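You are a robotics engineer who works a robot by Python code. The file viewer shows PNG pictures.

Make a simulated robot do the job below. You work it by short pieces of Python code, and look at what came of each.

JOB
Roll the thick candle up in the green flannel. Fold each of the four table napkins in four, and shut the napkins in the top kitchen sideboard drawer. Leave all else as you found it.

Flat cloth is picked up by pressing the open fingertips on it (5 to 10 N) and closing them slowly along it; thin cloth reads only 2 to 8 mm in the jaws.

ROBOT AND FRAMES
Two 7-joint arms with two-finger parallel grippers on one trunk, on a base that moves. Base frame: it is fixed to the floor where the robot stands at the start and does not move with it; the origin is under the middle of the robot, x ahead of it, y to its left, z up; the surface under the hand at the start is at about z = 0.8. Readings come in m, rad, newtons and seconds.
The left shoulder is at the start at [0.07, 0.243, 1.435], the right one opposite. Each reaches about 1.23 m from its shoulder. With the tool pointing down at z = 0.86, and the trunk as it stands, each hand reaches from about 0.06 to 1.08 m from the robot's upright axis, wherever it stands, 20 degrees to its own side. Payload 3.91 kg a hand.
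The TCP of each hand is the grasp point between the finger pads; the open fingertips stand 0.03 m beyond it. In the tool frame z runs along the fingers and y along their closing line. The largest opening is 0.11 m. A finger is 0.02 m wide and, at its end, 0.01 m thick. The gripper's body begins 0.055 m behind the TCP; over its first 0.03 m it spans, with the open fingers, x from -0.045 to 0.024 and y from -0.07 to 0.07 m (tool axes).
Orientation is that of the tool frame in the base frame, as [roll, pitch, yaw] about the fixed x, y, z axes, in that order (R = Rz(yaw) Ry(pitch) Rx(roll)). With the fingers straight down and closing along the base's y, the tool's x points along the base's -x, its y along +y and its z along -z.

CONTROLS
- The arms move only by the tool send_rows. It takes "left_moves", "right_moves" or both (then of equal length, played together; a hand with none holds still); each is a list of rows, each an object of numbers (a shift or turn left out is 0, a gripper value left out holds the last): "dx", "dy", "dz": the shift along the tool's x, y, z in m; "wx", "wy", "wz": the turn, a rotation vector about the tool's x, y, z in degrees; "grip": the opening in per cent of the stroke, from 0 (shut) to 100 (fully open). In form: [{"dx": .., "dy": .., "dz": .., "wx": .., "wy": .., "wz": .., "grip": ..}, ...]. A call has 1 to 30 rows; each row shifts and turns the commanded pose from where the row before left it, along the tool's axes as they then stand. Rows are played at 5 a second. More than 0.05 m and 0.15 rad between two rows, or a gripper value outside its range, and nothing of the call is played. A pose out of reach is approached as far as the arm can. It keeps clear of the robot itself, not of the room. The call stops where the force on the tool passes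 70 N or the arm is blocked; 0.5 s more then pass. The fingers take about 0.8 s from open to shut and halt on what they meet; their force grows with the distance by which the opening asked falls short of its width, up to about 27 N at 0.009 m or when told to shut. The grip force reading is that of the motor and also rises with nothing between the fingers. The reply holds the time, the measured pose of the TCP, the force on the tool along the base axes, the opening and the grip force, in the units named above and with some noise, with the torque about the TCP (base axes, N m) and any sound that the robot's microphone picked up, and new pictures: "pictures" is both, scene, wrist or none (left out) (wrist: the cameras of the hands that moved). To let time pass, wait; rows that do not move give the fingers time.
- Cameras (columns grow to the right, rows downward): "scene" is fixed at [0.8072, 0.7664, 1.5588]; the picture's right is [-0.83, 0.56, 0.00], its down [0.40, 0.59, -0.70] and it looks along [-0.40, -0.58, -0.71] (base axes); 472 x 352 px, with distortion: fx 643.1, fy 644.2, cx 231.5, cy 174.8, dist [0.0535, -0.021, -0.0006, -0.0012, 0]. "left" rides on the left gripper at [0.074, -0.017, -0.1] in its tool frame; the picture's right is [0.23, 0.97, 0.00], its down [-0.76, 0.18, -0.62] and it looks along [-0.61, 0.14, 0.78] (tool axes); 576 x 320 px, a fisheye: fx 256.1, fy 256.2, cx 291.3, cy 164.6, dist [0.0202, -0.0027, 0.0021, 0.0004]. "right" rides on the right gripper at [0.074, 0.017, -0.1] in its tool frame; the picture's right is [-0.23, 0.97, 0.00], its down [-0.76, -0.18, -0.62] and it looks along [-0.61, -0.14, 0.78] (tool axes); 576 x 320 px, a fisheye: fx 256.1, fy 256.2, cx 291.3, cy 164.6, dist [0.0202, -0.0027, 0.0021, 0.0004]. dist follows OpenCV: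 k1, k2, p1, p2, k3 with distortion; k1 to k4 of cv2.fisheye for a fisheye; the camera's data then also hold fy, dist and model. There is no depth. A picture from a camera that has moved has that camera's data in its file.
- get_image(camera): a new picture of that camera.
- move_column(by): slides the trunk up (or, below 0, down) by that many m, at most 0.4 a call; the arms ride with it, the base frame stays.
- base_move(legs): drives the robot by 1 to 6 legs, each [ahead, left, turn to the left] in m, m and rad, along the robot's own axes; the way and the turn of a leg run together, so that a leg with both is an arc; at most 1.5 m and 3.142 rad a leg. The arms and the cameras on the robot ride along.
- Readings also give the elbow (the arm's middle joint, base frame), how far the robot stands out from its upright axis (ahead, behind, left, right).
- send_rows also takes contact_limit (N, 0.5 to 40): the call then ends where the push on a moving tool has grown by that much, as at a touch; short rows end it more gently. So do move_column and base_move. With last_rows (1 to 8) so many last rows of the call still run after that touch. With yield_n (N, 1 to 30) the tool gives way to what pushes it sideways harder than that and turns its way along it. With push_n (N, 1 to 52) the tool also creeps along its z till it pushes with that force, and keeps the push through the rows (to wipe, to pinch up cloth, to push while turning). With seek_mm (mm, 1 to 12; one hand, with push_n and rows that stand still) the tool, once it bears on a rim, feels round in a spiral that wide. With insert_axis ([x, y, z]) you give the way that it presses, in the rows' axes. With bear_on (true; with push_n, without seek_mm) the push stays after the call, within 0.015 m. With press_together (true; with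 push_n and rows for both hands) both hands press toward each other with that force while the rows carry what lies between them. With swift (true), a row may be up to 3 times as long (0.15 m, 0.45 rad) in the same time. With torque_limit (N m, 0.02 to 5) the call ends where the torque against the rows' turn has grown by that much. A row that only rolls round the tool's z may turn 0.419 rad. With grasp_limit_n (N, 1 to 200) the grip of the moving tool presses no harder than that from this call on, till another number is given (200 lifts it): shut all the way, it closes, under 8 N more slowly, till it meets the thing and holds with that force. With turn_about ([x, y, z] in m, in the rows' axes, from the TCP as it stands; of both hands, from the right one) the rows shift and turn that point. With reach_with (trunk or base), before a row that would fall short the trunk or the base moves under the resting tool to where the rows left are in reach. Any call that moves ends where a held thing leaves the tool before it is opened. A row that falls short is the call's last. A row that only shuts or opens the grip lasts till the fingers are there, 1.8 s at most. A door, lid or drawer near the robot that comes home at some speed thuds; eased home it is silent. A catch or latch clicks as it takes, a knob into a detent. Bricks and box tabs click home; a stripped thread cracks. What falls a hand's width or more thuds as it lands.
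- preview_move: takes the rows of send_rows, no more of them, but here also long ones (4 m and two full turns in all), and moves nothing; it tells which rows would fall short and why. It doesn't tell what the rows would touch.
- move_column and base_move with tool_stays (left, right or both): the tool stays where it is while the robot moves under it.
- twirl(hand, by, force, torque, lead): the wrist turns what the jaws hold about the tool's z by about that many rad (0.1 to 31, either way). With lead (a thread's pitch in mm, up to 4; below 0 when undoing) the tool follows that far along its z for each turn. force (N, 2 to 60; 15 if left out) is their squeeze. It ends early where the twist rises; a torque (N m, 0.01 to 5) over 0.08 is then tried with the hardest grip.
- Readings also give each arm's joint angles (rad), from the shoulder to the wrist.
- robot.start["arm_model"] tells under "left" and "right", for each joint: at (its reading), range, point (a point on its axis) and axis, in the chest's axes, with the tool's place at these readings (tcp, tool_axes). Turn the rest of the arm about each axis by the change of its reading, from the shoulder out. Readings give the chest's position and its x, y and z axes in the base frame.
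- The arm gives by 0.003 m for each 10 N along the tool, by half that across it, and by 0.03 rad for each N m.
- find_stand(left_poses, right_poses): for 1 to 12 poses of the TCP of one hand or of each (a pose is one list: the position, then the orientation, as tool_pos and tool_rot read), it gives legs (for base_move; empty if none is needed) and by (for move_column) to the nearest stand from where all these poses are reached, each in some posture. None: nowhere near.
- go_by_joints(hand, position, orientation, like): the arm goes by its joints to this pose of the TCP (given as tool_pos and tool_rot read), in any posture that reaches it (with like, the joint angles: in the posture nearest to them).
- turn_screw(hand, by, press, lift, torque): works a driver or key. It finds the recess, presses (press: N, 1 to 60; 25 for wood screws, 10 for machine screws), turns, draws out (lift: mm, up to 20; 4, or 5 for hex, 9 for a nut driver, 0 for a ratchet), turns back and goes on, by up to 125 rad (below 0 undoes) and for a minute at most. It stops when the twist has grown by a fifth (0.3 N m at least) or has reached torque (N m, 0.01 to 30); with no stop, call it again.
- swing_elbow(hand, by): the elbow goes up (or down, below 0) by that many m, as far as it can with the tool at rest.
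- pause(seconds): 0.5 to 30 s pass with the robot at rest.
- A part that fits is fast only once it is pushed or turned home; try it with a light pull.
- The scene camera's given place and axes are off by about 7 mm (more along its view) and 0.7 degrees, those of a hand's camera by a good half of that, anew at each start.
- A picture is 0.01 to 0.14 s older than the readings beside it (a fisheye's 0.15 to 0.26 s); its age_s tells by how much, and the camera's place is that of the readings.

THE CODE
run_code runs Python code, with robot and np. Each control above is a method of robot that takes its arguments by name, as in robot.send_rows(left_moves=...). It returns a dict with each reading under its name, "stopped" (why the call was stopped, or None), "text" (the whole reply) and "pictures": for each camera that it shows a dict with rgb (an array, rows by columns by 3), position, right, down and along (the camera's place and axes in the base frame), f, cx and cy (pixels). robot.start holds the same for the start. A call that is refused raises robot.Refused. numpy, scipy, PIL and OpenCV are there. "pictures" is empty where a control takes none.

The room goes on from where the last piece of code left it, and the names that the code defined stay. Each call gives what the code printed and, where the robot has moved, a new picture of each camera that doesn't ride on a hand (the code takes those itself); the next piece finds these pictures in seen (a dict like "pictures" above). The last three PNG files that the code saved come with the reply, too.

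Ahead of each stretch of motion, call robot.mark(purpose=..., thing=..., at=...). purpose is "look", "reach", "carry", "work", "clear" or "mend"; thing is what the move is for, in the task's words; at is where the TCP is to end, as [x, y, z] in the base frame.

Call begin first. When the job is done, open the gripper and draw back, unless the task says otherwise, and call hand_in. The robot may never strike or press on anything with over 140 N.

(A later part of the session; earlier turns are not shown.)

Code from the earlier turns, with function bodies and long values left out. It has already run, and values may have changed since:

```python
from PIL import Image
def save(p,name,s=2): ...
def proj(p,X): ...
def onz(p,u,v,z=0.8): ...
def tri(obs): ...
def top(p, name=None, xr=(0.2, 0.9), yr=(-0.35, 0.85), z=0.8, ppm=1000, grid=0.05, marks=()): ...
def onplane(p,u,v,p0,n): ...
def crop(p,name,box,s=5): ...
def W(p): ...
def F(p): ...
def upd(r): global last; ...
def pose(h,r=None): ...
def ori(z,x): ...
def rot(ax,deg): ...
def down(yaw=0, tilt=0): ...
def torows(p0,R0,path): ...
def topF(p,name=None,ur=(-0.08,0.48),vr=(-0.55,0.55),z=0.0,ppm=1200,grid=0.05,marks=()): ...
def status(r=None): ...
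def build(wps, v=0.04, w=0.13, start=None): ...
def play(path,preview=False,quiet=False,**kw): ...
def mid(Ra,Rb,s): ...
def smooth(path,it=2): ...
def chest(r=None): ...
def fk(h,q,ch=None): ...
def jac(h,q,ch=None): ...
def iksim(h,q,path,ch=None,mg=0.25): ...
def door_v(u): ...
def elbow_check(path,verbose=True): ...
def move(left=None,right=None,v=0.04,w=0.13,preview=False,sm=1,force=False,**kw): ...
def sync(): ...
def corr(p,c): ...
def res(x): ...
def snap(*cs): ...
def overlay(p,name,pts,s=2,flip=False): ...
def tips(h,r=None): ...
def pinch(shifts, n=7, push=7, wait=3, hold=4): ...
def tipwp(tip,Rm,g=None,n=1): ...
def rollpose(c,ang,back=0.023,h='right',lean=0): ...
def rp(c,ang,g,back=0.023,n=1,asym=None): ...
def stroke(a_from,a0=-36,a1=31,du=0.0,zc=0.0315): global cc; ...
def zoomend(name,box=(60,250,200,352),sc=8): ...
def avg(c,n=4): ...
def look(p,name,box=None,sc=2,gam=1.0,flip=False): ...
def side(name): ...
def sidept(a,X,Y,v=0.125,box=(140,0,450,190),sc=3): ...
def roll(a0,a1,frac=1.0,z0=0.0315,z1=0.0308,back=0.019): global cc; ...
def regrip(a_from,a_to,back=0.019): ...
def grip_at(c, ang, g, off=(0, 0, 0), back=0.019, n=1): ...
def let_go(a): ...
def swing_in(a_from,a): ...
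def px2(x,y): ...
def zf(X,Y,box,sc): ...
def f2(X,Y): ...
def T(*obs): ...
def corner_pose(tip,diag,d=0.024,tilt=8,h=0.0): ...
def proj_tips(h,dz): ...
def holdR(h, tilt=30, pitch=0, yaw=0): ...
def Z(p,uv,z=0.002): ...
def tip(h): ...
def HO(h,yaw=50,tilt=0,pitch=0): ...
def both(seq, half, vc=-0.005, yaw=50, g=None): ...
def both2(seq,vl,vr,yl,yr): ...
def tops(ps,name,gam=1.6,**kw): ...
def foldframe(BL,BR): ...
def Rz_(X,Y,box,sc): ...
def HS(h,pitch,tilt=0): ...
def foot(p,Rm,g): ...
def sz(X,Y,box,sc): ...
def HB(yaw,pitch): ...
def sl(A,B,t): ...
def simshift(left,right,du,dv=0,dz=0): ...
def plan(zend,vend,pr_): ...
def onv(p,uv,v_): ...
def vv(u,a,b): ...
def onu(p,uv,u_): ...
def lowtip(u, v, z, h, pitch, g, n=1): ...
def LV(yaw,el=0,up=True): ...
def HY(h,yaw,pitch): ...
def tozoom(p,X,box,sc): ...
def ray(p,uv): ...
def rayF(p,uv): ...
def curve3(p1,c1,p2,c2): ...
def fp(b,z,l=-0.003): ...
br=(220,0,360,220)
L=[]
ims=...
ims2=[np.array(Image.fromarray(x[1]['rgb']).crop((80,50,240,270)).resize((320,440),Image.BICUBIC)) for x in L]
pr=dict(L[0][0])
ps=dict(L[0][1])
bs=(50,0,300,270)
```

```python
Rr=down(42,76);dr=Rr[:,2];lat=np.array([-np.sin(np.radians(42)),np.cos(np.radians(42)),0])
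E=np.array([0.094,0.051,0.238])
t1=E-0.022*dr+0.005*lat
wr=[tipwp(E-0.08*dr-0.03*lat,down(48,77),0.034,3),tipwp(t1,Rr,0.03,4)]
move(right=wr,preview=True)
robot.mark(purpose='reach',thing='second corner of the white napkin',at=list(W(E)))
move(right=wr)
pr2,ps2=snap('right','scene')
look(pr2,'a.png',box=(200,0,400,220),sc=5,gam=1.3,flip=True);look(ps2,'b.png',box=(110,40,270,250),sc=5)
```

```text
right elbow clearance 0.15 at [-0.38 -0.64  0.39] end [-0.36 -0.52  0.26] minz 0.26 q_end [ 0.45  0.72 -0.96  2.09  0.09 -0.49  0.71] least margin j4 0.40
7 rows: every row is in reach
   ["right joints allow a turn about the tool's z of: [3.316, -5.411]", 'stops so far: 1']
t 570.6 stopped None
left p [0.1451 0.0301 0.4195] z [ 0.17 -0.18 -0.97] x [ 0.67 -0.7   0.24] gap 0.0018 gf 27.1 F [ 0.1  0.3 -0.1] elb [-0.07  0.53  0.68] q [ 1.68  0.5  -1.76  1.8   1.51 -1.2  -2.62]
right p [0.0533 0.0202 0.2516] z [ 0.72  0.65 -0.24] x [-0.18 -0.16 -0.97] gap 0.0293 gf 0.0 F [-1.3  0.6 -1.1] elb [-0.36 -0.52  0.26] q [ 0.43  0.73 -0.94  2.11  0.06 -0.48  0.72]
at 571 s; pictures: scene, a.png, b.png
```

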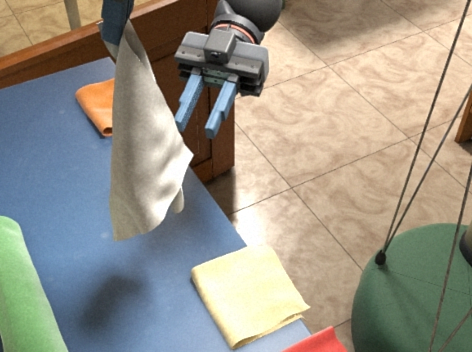

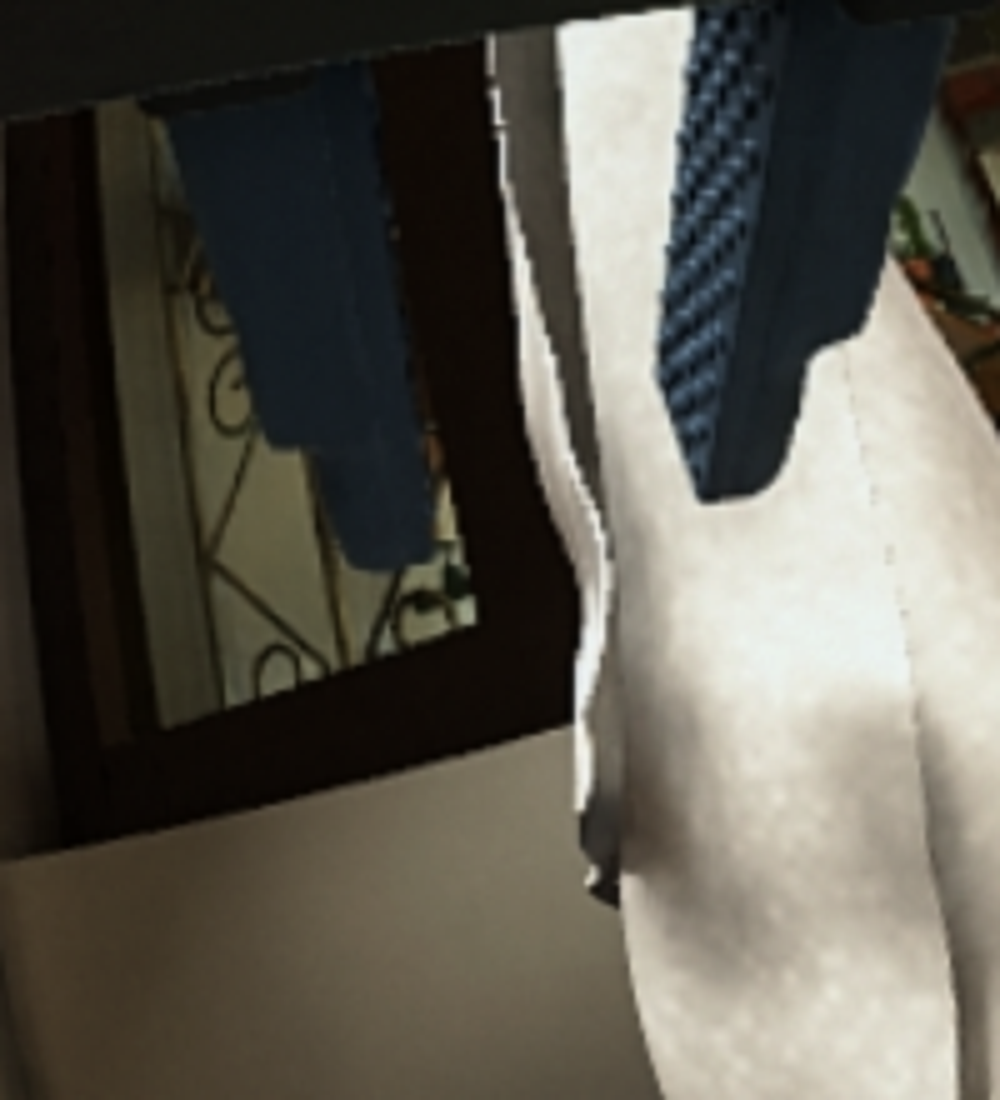

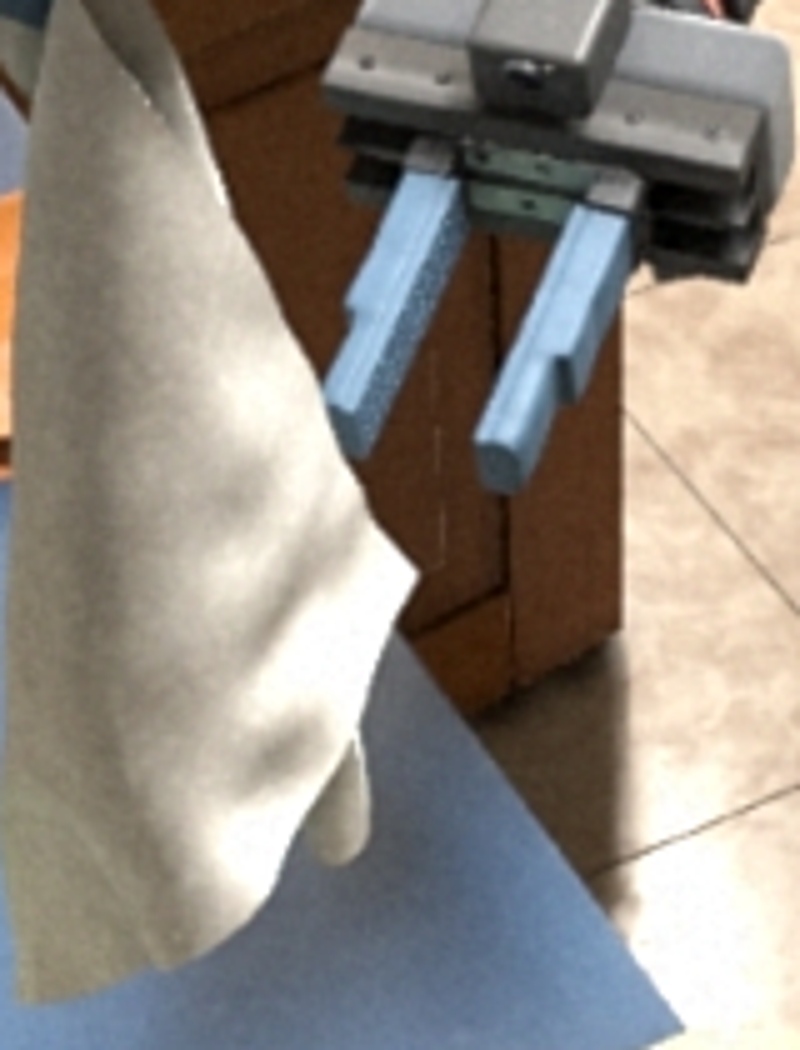

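```python
b2=(200,0,400,220)
def rel(P):
    p,Rm=pose('right');return (Rm.T@(np.array(P)-tip('right'))).round(4)
print('B fold');curve3(pr,[zf(*x,br,5) for x in [(300,760),(300,700),(295,620),(285,560),(270,400)]],pr2,[zf(*x,b2,5) for x in [(558,30),(575,250),(598,450),(612,600),(622,750),(625,900),(660,1090)]])
print('A edge');curve3(pr,[zf(*x,br,5) for x in [(215,705),(228,640),(230,560),(232,400)]],pr2,[zf(*x,b2,5) for x in [(495,40),(505,180),(540,320),(575,450),(603,520),(610,580),(590,680),(583,800)]])
print('B edge');curve3(pr,[zf(*x,br,5) for x in [(395,850),(397,700),(392,560),(385,400)]],pr2,[zf(*x,b2,5) for x in [(845,340),(875,500),(905,650),(925,800),(950,950),(960,1090)]])
o,d_=rayF(ps2,sz(420,572,(110,40,270,250),5))
for v_ in (0.035,0.04,0.045,0.05,0.055):
    P=onv(ps2,sz(420,572,(110,40,270,250),5),v_);print(P.round(4),np.round(tozoom(pr2,P,b2,5)),rel(P))
```

```text
B fold
[299.4  67.4] [([0.1184, 0.0679, 0.2066], 0.1)]
[299.4  79.4] [([0.1212, 0.0661, 0.2215], 0.2)]
[300.4  95.4] [([0.1232, 0.0633, 0.2418], 0.1)]
[302.4 107.4] [([0.1217, 0.0595, 0.2568], 0.2)]
[305.4 139.4] [([0.1246, 0.0543, 0.3], 0.2)]
A edge
[316.4  78.4] [([0.0867, 0.0475, 0.2185], 0.3)]
[313.8  91.4] [([0.0911, 0.0434, 0.2325], 0.2)]
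[313.4 107.4] [([0.0989, 0.0483, 0.2535], 0.1)]
[313.  139.4] [([0.1166, 0.0602, 0.3025], 0.0)]
B edge
[280.4  49.4] [([0.105, 0.0189, 0.1774], 0.3)]
[280.   79.4] [([0.1147, 0.0184, 0.2093], 0.2)]
[281.  107.4] [([0.1223, 0.0177, 0.2414], 0.2)]
[282.4 139.4] []
[0.0758 0.035  0.2013] [658. 836.] [ 0.0426 -0.0041  0.0077]
[0.0779 0.04   0.2065] [620. 797.] [ 0.0364 -0.0018  0.0113]
[0.0801 0.045  0.2116] [585. 760.] [0.0302 0.0005 0.0149]
[0.0822 0.05   0.2168] [553. 726.] [0.0241 0.0028 0.0185]
[0.0844 0.055  0.222 ] [522. 694.] [0.0179 0.0051 0.0221]
at 571 s; pictures: none, as the robot has not moved
```

```python
E=np.array([0.092,0.046,0.2385]);t2=E+0.026*dr+0.005*lat
robot.mark(purpose='reach',thing='second corner of the white napkin',at=list(W(t2-0.03*dr)))
move(right=[tipwp(E+0.005*lat+0.004*dr,Rr,0.028,2),tipwp(t2,Rr,0.024,3)])
pr2,=snap('right');look(pr2,'a.png',box=b2,sc=4,gam=1.3,flip=True)
```

```text
["right joints allow a turn about the tool's z of: [3.142, -5.411]", 'stops so far: 1']
t 572.7 stopped None
left p [0.1451 0.0303 0.4195] z [ 0.17 -0.18 -0.97] x [ 0.67 -0.7   0.25] gap 0.0018 gf 27.4 F [0.2 0.4 0. ] elb [-0.07  0.53  0.68] q [ 1.68  0.5  -1.76  1.8   1.51 -1.2  -2.62]
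right p [0.0858 0.0477 0.2393] z [ 0.72  0.65 -0.24] x [-0.18 -0.16 -0.97] gap 0.0233 gf 0.1 F [-1.5  0.7 -0.9] elb [-0.34 -0.49  0.25] q [ 0.48  0.66 -0.97  2.02  0.08 -0.48  0.7 ]
at 573 s; pictures: scene, a.png
```

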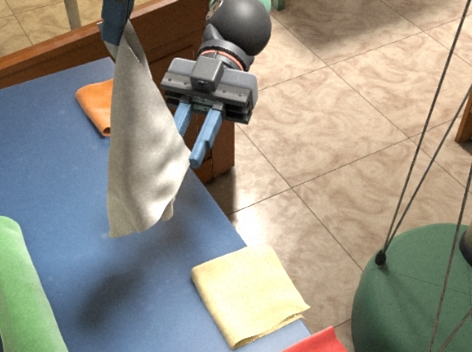

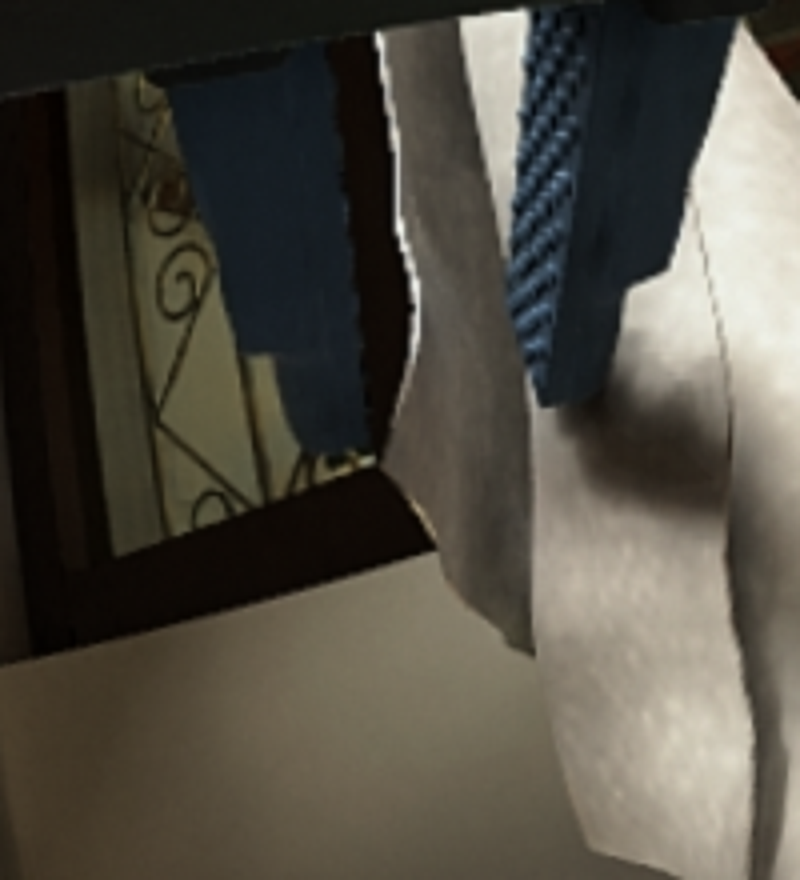

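```python
pr2,ps2=snap('right','scene');look(pr2,'a.png',box=b2,sc=4,gam=1.3,flip=True);bs2=(150,90,240,200);look(ps2,'b.png',box=bs2,sc=9)
P=T((pr2,zf(380,465,b2,4)),(ps2,(191.5,152)));print(rel(P))
```

```text
[0.0823 0.0526 0.218 ] [[np.float64(-7.4), np.float64(7.3)], [np.float64(2.9), np.float64(2.6)]]
[ 0.0205  0.006  -0.0242]
at 575 s; pictures: a.png, b.png
```

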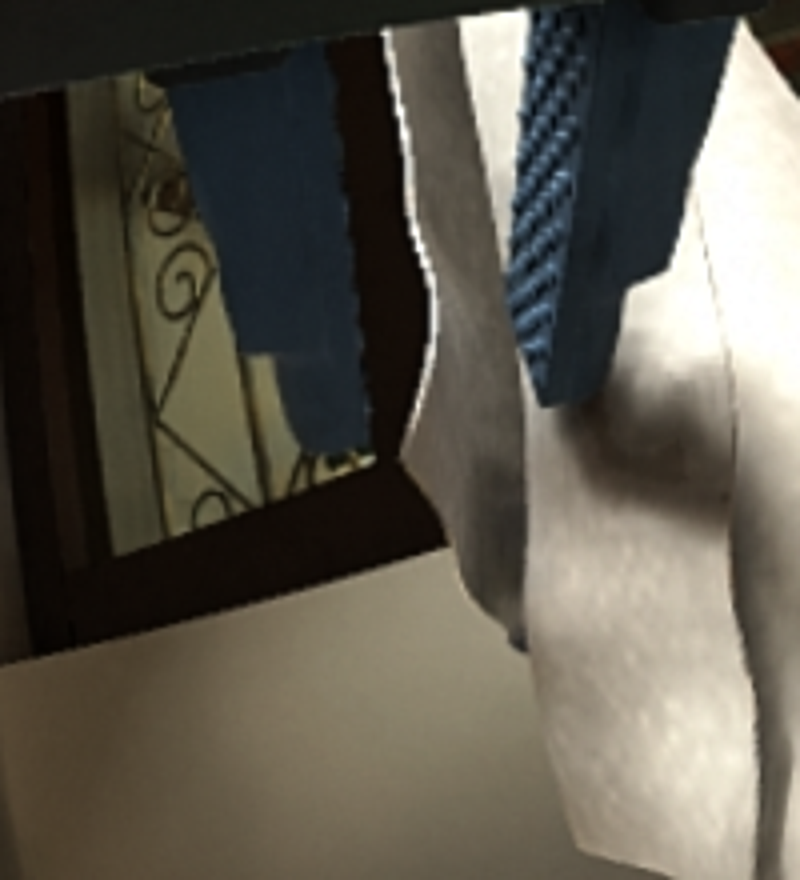

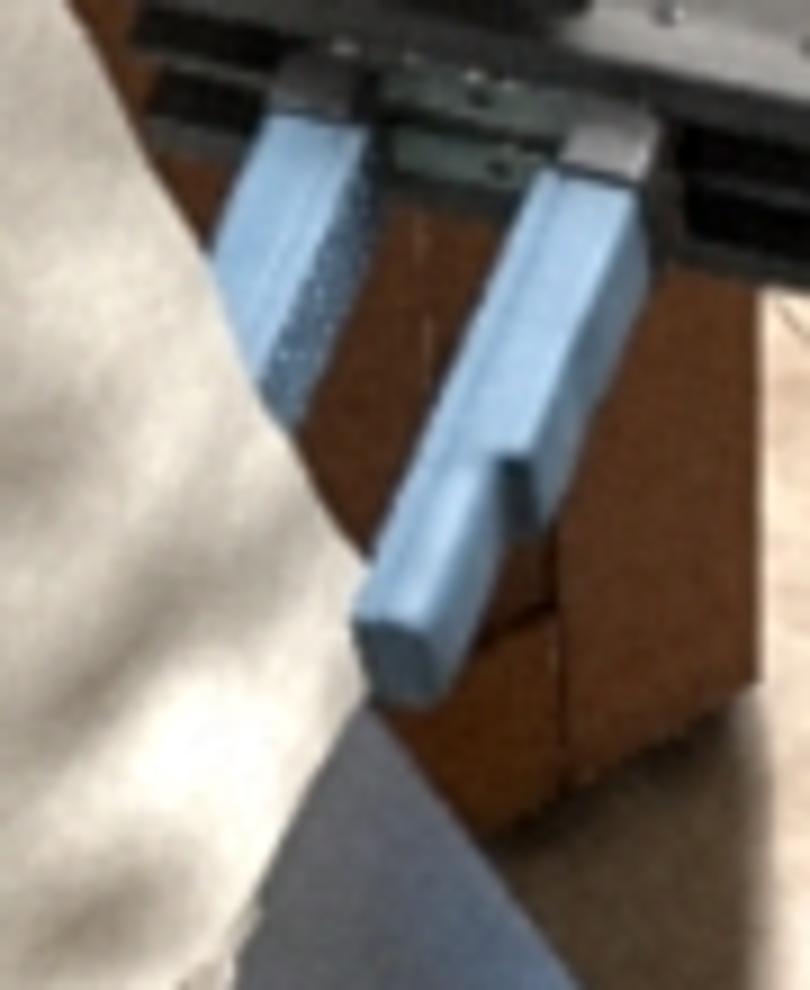

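```python
P=T((pr2,zf(400,458,b2,4)),(ps2,sz(420,615,bs2,9)));print(rel(P))
p_,Rm=pose('right')
for X in [(365,570),(300,455),(255,385),(210,265)]:
    o,d_=rayF(ps2,sz(*X,bs2,9));n=Rm[:,1];s=((tip('right')-o)@n)/(d_@n);print(X,rel(o+s*d_))
for X in [(400,458),(425,380),(435,310),(415,230),(400,130)]:
    o,d_=rayF(pr2,zf(*X,b2,4));print(X,[rel(o+s*d_) for s in (0.12,0.13,0.14)])
```

```text
[0.0822 0.0555 0.2156] [[np.float64(1.4), np.float64(-1.3)], [np.float64(-0.5), np.float64(-0.5)]]
[ 0.0224  0.0082 -0.0218]
(365, 570) [ 0.0204 -0.     -0.025 ]
(300, 455) [-0.0181  0.     -0.0174]
(255, 385) [-0.0414 -0.     -0.0119]
(210, 265) [-0.0697 -0.     -0.0097]
(400, 458) [array([ 0.0213,  0.0074, -0.0207]), array([ 0.017 ,  0.0067, -0.0117]), array([ 0.0127,  0.0059, -0.0027])]
(425, 380) [array([ 0.0141,  0.0027, -0.0249]), array([ 0.0092,  0.0016, -0.0163]), array([ 0.0043,  0.0005, -0.0077])]
(435, 310) [array([ 0.0076, -0.    , -0.0293]), array([ 0.0022, -0.0013, -0.021 ]), array([-0.0032, -0.0027, -0.0127])]
(415, 230) [array([-0.0002,  0.0006, -0.0349]), array([-0.0063, -0.0007, -0.027 ]), array([-0.0124, -0.002 , -0.0192])]
(400, 130) [array([-0.0092,  0.0003, -0.0426]), array([-0.016 , -0.001 , -0.0354]), array([-0.0228, -0.0023, -0.0283])]
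at 575 s; pictures: none, as the robot has not moved
```

```python
t3=t2+0.0035*lat
move(right=[tipwp(t3,Rr,0.010,3),tipwp(t3+0.003*dr,Rr,0.009,3),tipwp(t3+0.003*dr,Rr,0.0,3),tipwp(t3+0.003*dr,Rr,0.0,1)])
pr2,ps2=snap('right','scene');look(pr2,'a.png',box=b2,sc=4,gam=1.3,flip=True);look(ps2,'b.png',box=bs2,sc=9)
```

```text
["right joints allow a turn about the tool's z of: [2.967, -5.411]", 'stops so far: 1']
t 577.4 stopped None
left p [0.1452 0.0303 0.4195] z [ 0.17 -0.18 -0.97] x [ 0.67 -0.7   0.25] gap 0.0018 gf 27.3 F [0.2 0.4 0.1] elb [-0.07  0.53  0.68] q [ 1.68  0.5  -1.76  1.8   1.51 -1.2  -2.62]
right p [0.0852 0.0513 0.2385] z [ 0.72  0.65 -0.24] x [-0.18 -0.16 -0.97] gap 0.0018 gf 21.4 F [-1.2  1.  -1.1] elb [-0.34 -0.49  0.25] q [ 0.48  0.66 -0.97  2.02  0.08 -0.48  0.7 ]
at 578 s; pictures: scene, a.png, b.png
```

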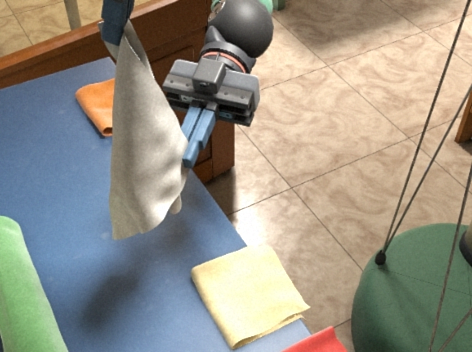

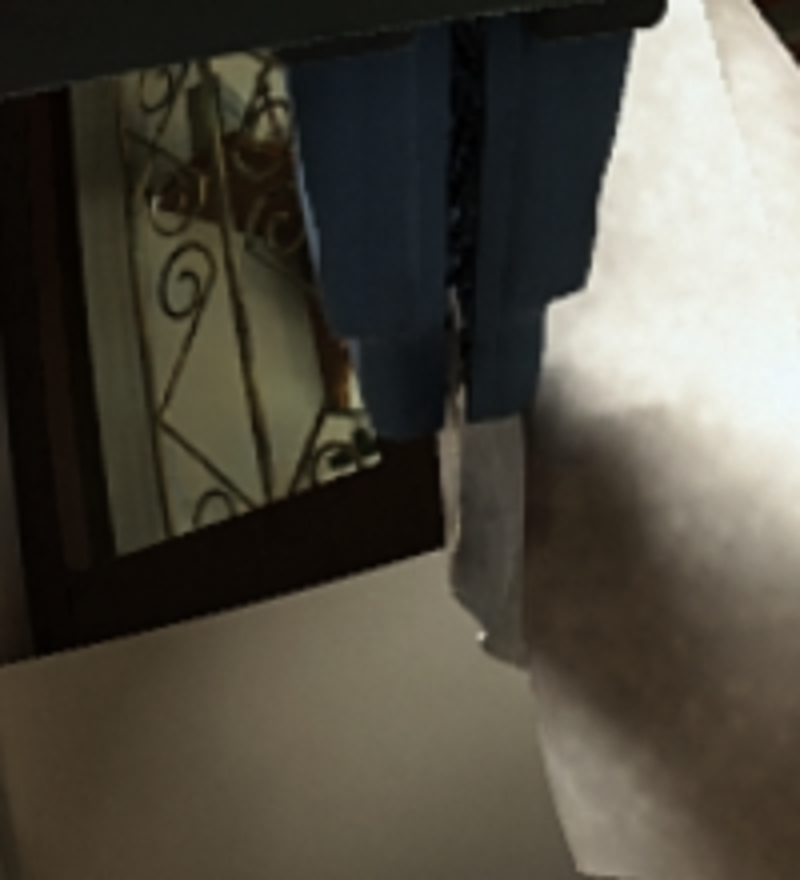

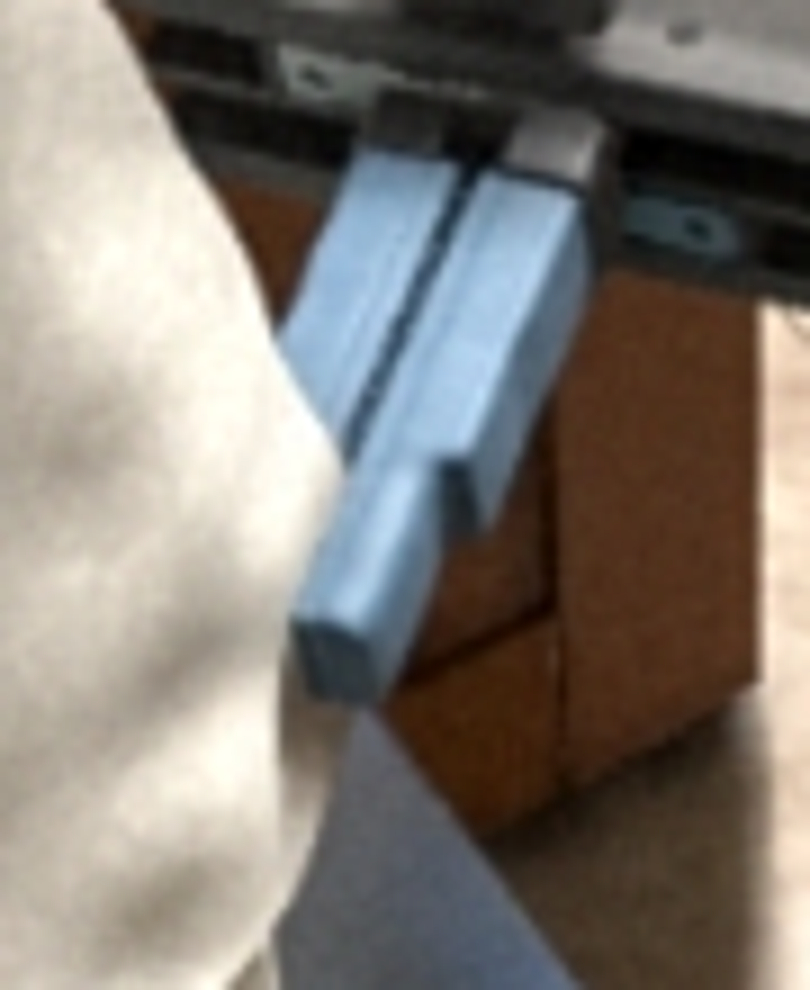

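```python
TL,TR=-25,10
def both(u,z,pitch,n,vl=0.0,vr=-0.2,g=0,tl=None,tr=None):
    return tipwp((u,vl,z),HS('left',pitch,TL if tl is None else tl),g,n),tipwp((u,vr,z),HS('right',pitch,TR if tr is None else tr),g,n)
wl=[tipwp((0.13,0.03,0.385),down(-185,-15),0,6),tipwp((0.07,0.03,0.36),down(-140,-18),0,7),tipwp((0.0,0.015,0.31),down(-105,-22),0,6),tipwp((-0.05,0.0,0.25),HS('left',3,TL),0,4),tipwp((-0.055,0.0,0.14),HS('left',3,TL),0,4)]
wr=[tipwp((0.055,-0.01,0.24),down(50,66),0,6),tipwp((0.01,-0.10,0.255),down(62,45),0,7),tipwp((-0.025,-0.155,0.265),down(78,24),0,6),tipwp((-0.052,-0.185,0.245),HS('right',3,TR),0,4),tipwp((-0.055,-0.19,0.14),HS('right',3,TR),0,4)]
for a,b in zip(wl,wr): print(np.linalg.norm(a[0]+0.03*a[1][:,2]-b[0]-0.03*b[1][:,2]).round(3))
move(left=wl,right=wr,preview=True)
```

```text
0.168
0.178
0.178
0.185
0.19
   left elbow clearance 0.33 at [-0.07  0.52  0.68] end [-0.03  0.37  0.54] minz 0.54 q_end [ 1.41  0.19 -1.98  1.83  1.3  -1.63  0.16] least margin j6 0.30
   right elbow clearance 0.11 at [-0.3  -0.66  0.56] end [-0.28 -0.64  0.53] minz 0.26 q_end [ 1.25  1.07 -1.8   2.14  1.17 -1.06 -0.43] least margin j4 0.29
27 rows: every row is in reach
at 578 s; pictures: scene
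```

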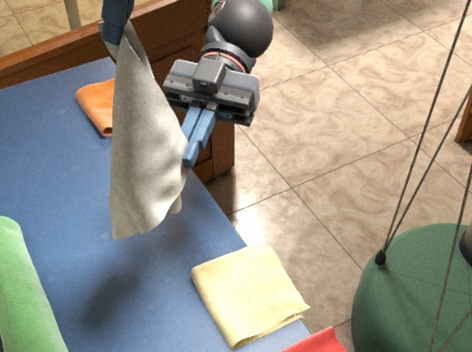

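```python
TR=4;VL=0.018
wl=[tipwp((0.13,0.04,0.385),down(-185,-15),0,6),tipwp((0.07,0.05,0.36),down(-140,-18),0,7),tipwp((0.0,0.04,0.31),down(-105,-22),0,6),tipwp((-0.05,0.025,0.24),HS('left',3,TL),0,4),tipwp((-0.055,VL,0.14),HS('left',3,TL),0,4)]
wr=[tipwp((0.055,0.0,0.24),down(48,64),0,6),tipwp((0.01,-0.08,0.25),down(58,42),0,7),tipwp((-0.025,-0.13,0.255),down(74,19),0,6),tipwp((-0.052,-0.16,0.23),HS('right',3,TR),0,4),tipwp((-0.055,VL-0.19,0.14),HS('right',3,TR),0,4)]
for a,b in zip(wl,wr): print(np.linalg.norm(a[0]+0.03*a[1][:,2]-b[0]-0.03*b[1][:,2]).round(3))
move(left=wl,right=wr,preview=True)
```

```text
0.168
0.181
0.18
0.185
0.19
   left elbow clearance 0.33 at [-0.07  0.52  0.68] end [-0.03  0.38  0.53] minz 0.53 q_end [ 1.41  0.22 -1.98  1.85  1.29 -1.63  0.16] least margin j6 0.31
   right elbow clearance 0.12 at [-0.29 -0.64  0.51] end [-0.27 -0.62  0.5 ] minz 0.26 q_end [ 1.16  1.01 -1.68  2.14  1.09 -1.24 -0.36] least margin j4 0.30
27 rows: every row is in reach
at 578 s; pictures: scene
```

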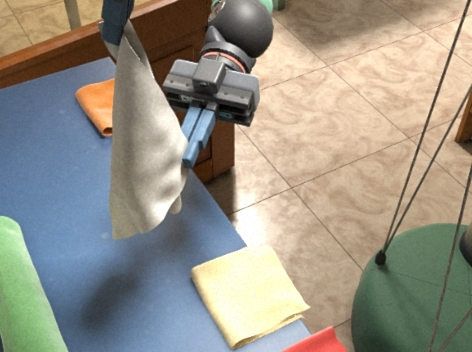

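```python
robot.mark(purpose='carry',thing='white napkin',at=list(W(wr[-1][0])))
move(left=wl,right=wr)
pl,pr,ps=snap('left','right','scene')
look(ps,'a.png',box=(120,40,400,330),sc=3);look(pl,'b.png',sc=2,gam=1.3,flip=True);look(pr,'c.png',sc=2,gam=1.3,flip=True)
```

```text
["left joints allow a turn about the tool's z of: [3.142, -2.967]", "right joints allow a turn about the tool's z of: [2.443, -2.793]", 'stops so far: 1']
t 583.7 stopped None
left p [-0.0569  0.0055  0.1678] z [ 0.05  0.42 -0.91] x [-0.02  0.91  0.42] gap 0.0018 gf 27.0 F [0.1 0.7 1.1] elb [-0.04  0.39  0.54] q [ 1.42  0.22 -1.99  1.87  1.3  -1.63  0.17]
right p [-0.0553 -0.1749  0.1704] z [ 0.05  0.07 -1.  ] x [ 0.01 -1.   -0.07] gap 0.0018 gf 21.2 F [ 0.1  1.2 -0.1] elb [-0.27 -0.62  0.51] q [ 1.17  1.02 -1.69  2.16  1.09 -1.23 -0.35]
at 584 s; pictures: scene, a.png, b.png, c.png
```

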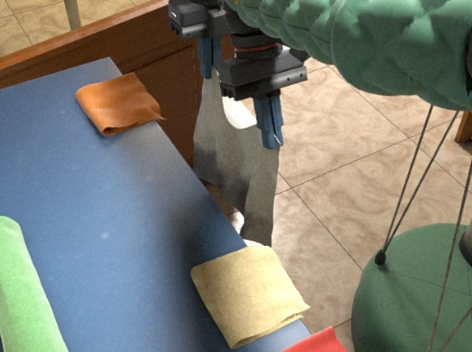

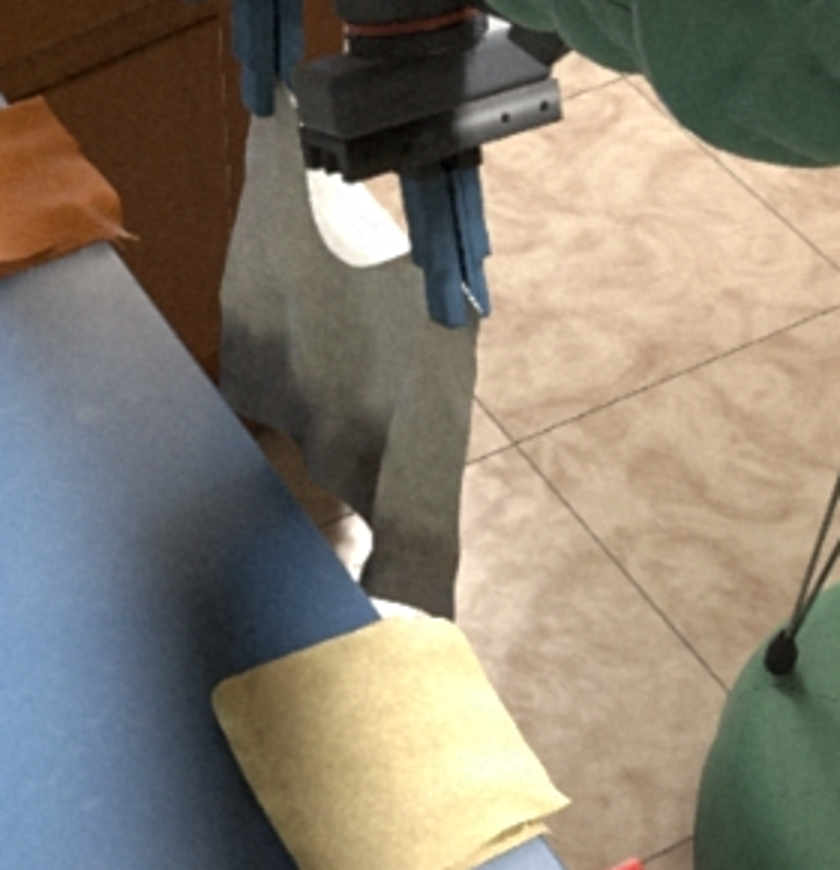

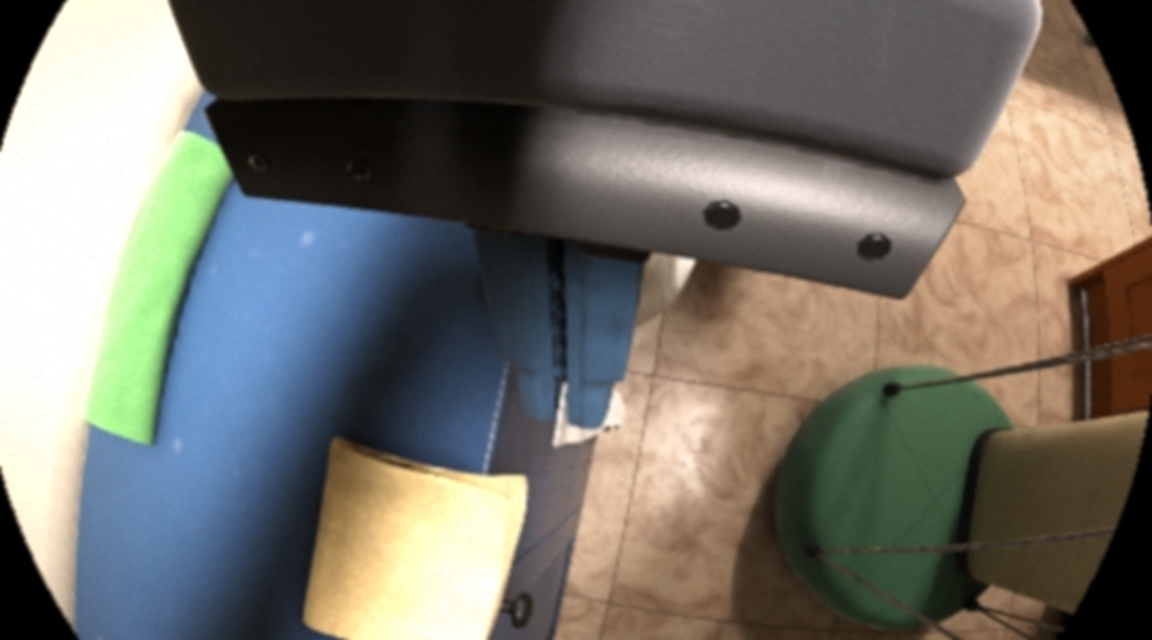

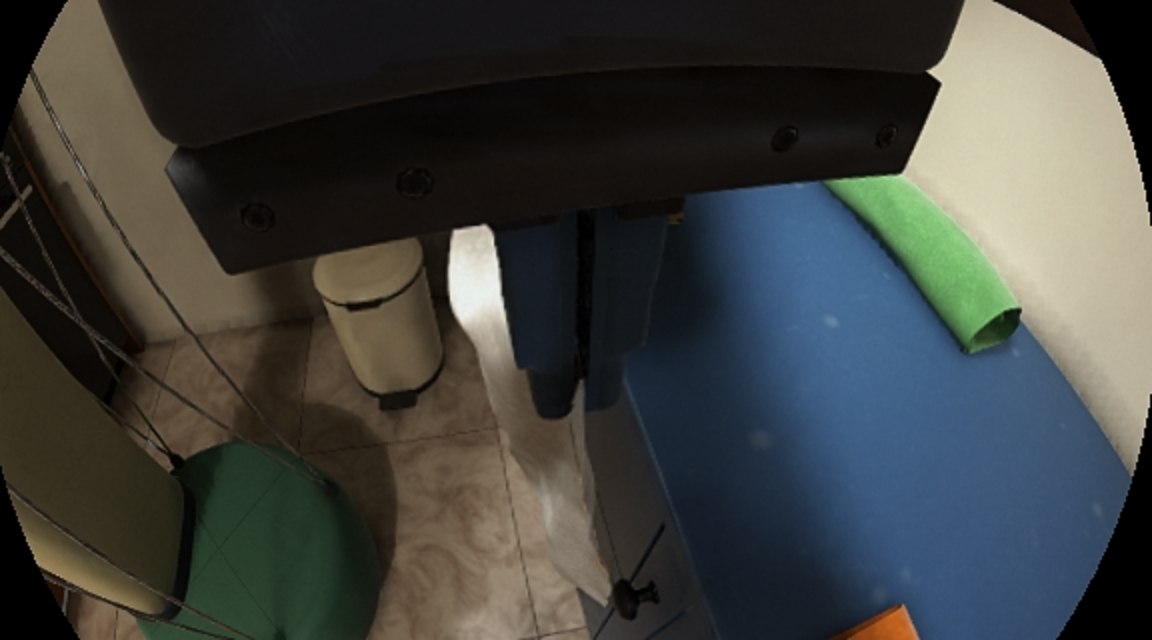

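```python
robot.mark(purpose='work',thing='white napkin',at=list(W((-0.055,-0.2,0.17))))
wl=[tipwp((-0.055,VL+0.006,0.14),HS('left',3,TL),0,8)];wr=[tipwp((-0.055,VL-0.222,0.14),HS('right',3,TR),0,8)]
move(left=wl,right=wr,preview=True)
r=move(left=wl,right=wr,contact_limit=2,sm=0)
print(tip('left'),tip('right'),np.linalg.norm(tip('left')-tip('right')))
ps,=snap('scene');look(ps,'a.png',box=(120,40,400,330),sc=3)
```

```text
left elbow clearance 0.46 at [-0.03  0.39  0.54] end [-0.03  0.39  0.54] minz 0.54 q_end [ 1.42  0.24 -1.99  1.86  1.29 -1.62  0.16] least margin j6 0.38
   right elbow clearance 0.12 at [-0.29 -0.64  0.51] end [-0.29 -0.64  0.51] minz 0.50 q_end [ 1.17  1.06 -1.69  2.14  1.11 -1.21 -0.4 ] least margin j4 0.37
8 rows: every row is in reach
   ["left joints allow a turn about the tool's z of: [3.142, -2.967]", "right joints allow a turn about the tool's z of: [3.491, -2.618]", 'stops so far: 1']
t 586.7 stopped None
left p [-0.0562  0.0109  0.167 ] z [ 0.05  0.42 -0.91] x [-0.02  0.91  0.42] gap 0.0018 gf 26.9 F [0.1 0.2 0.3] elb [-0.04  0.39  0.54] q [ 1.42  0.23 -1.99  1.87  1.29 -1.63  0.17]
right p [-0.057 -0.206  0.17 ] z [ 0.05  0.07 -1.  ] x [-0.   -1.   -0.07] gap 0.0018 gf 21.5 F [0.4 1.7 0. ] elb [-0.3  -0.64  0.51] q [ 1.16  1.08 -1.68  2.16  1.1  -1.21 -0.4 ]
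[-0.0548  0.0235  0.1398] [-0.0554 -0.2039  0.1401] 0.22740272278591597
at 587 s; pictures: scene, a.png
```

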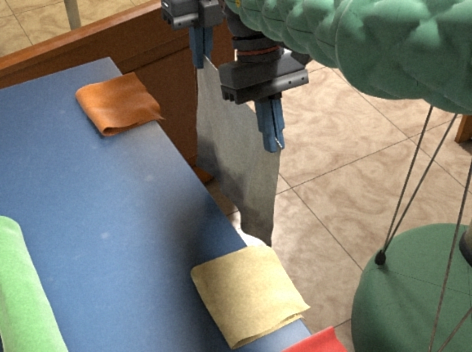

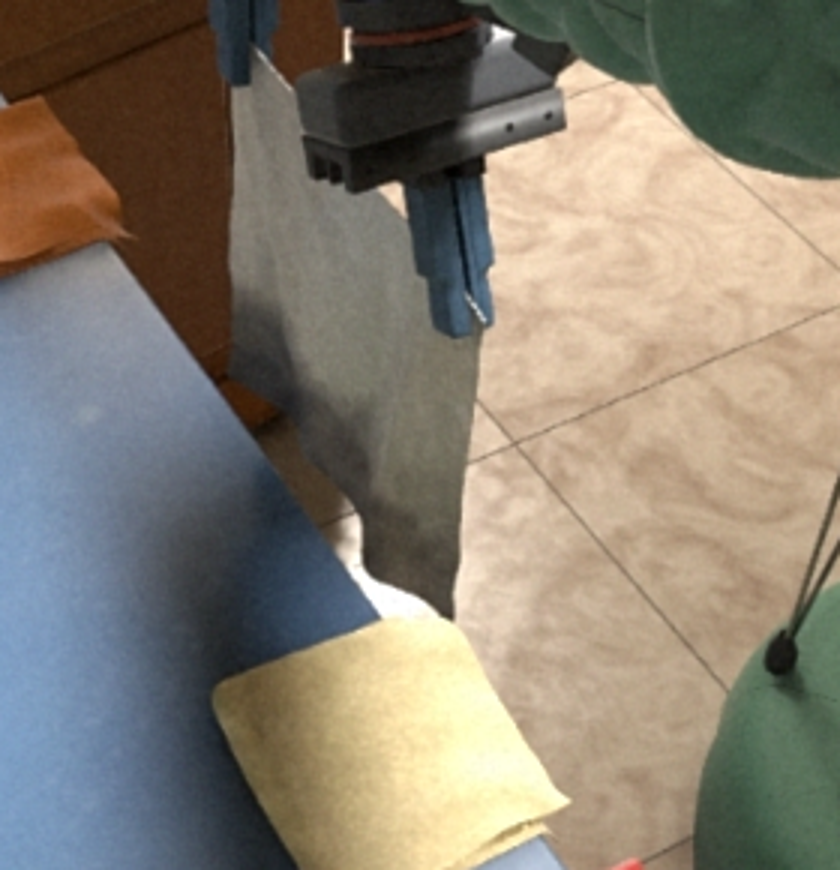

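```python
vl,vr=0.021,-0.2035
def bw(u,z,pl_,pr_,n,tl=-22,tr=4,dv=0): return tipwp((u,vl+dv,z),HS('left',pl_,tl),0,n),tipwp((u,vr+dv,z),HS('right',pr_,tr),0,n)
seq=[bw(-0.04,0.075,2,2,3,-24),bw(-0.01,0.042,-2,-4,3),bw(0.05,0.033,-8,-12,3),bw(0.12,0.033,-12,-20,4),bw(0.205,0.033,-12,-22,5)]
wl=[s[0] for s in seq];wr=[s[1] for s in seq]
move(left=wl,right=wr,preview=True)
robot.mark(purpose='work',thing='white napkin',at=list(W(wr[-1][0])))
move(left=wl,right=wr)
pl,pr,ps=snap('left','right','scene')
look(ps,'a.png',box=(0,40,400,330),sc=3);tops([ps,pr],'b.png',gam=1.3,ur=(-0.06,0.3),vr=(-0.3,0.1),ppm=1700);look(pl,'c.png',sc=2,gam=1.3,flip=True)
```

```text
left elbow clearance 0.46 at [-0.04  0.39  0.53] end [-0.05  0.27  0.46] minz 0.46 q_end [ 1.27  0.02 -1.93  0.9   1.48 -1.52 -0.66] least margin j6 0.41
   right elbow clearance 0.13 at [-0.28 -0.64  0.5 ] end [-0.12 -0.44  0.44] minz 0.44 q_end [ 1.17  0.54 -1.64  1.06  1.65 -1.46 -1.05] least margin j4 0.41
18 rows: every row is in reach
   ["left joints allow a turn about the tool's z of: [2.269, -3.665]", "right joints allow a turn about the tool's z of: [4.014, -1.92]", 'stops so far: 1']
t 591.1 stopped None
left p [0.2107 0.0098 0.0614] z [-0.19  0.37 -0.91] x [0.07 0.93 0.37] gap 0.0018 gf 26.8 F [-0.1  0.6  0.7] elb [-0.05  0.29  0.47] q [ 1.28  0.04 -1.92  0.96  1.47 -1.53 -0.61]
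right p [ 0.216  -0.2056  0.0599] z [-0.38  0.07 -0.92] x [-0.03 -1.   -0.06] gap 0.0018 gf 21.7 F [0.8 0.5 0.2] elb [-0.12 -0.44  0.45] q [ 1.17  0.57 -1.64  1.11  1.65 -1.46 -1.03]
at 592 s; pictures: scene, a.png, b.png, c.png
```

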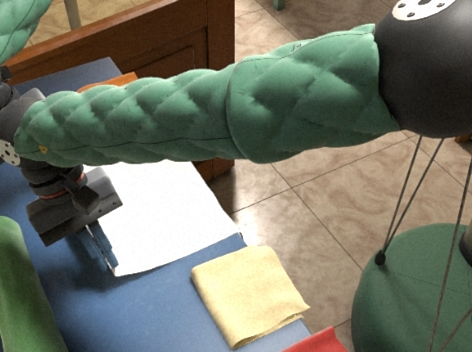

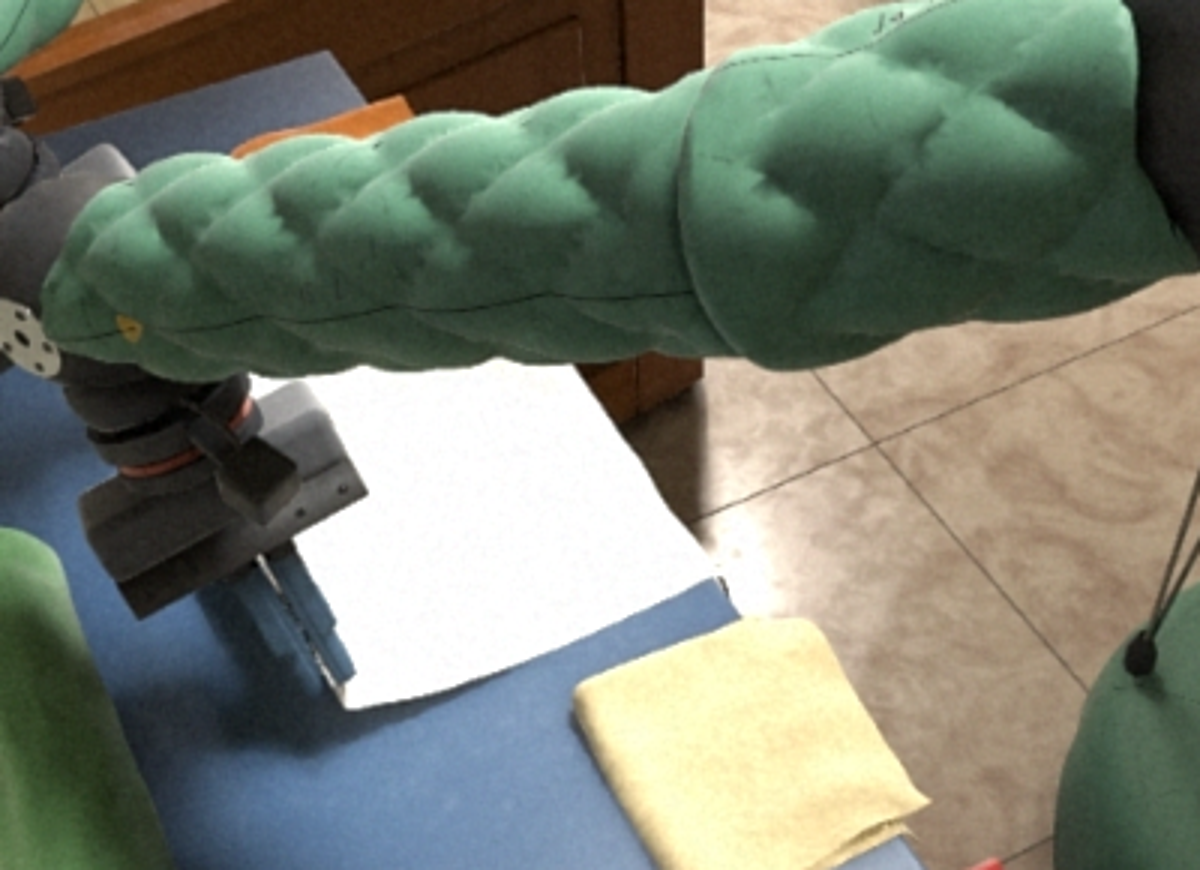

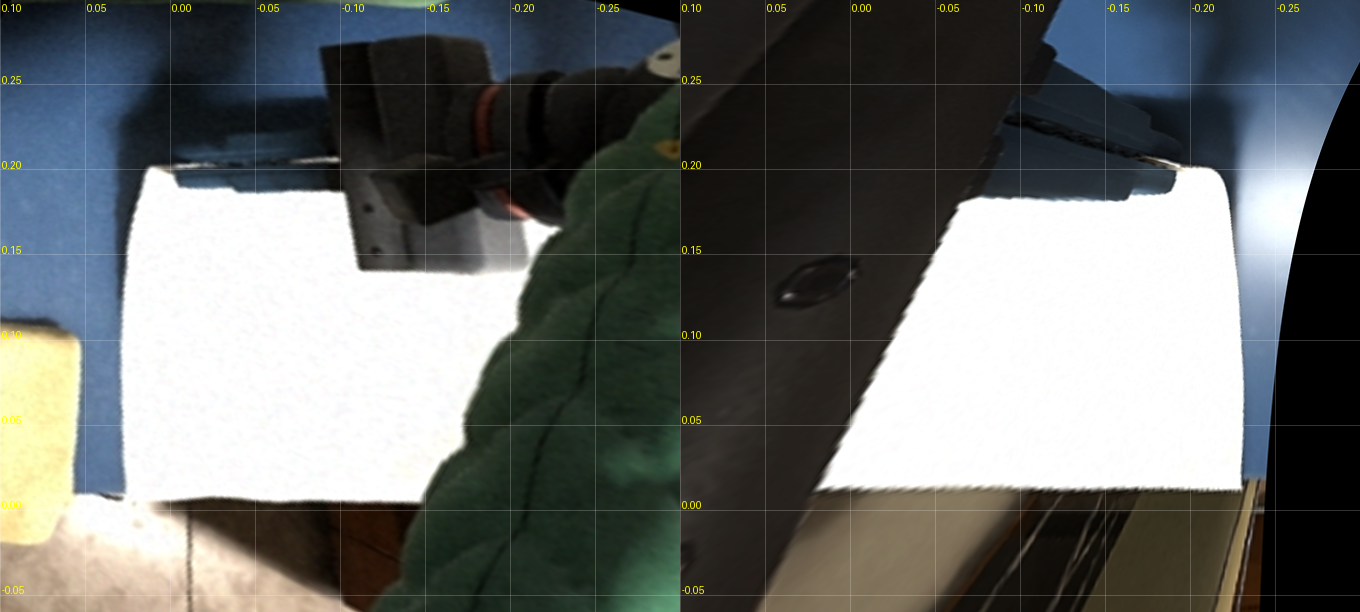

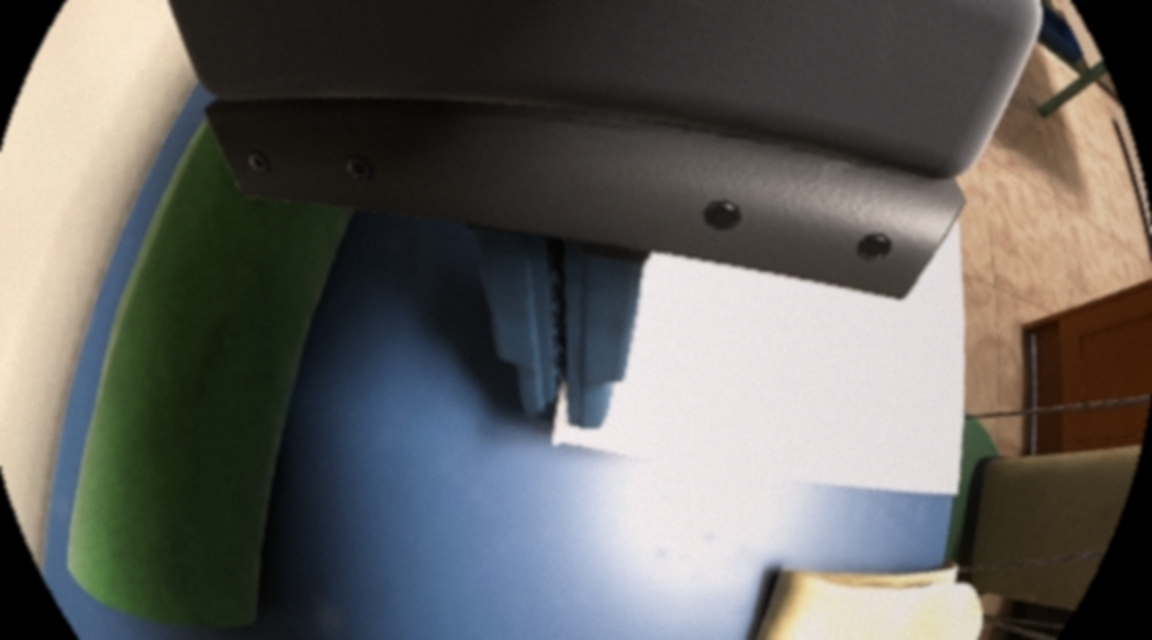

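```python
bs=(215,205,275,265);look(ps,'a.png',box=bs,sc=14,gam=1.5)
for z_ in (0,-0.01,-0.02,-0.03,-0.04):
    u_,v_=proj(ps,W((0.006,0.029,z_)));print(z_,((u_-215+.5)*14).round(),((v_-205+.5)*14).round())
look(pl,'b.png',box=(310,120,380,200),sc=10,gam=1.5,flip=True)
print(onv(pl,f2(556,445),0.04))
```

```text
0 358.0 387.0
-0.01 358.0 445.0
-0.02 358.0 503.0
-0.03 358.0 559.0
-0.04 358.0 615.0
[0.2676 0.04   0.737 ]
at 592 s; pictures: a.png, b.png
```

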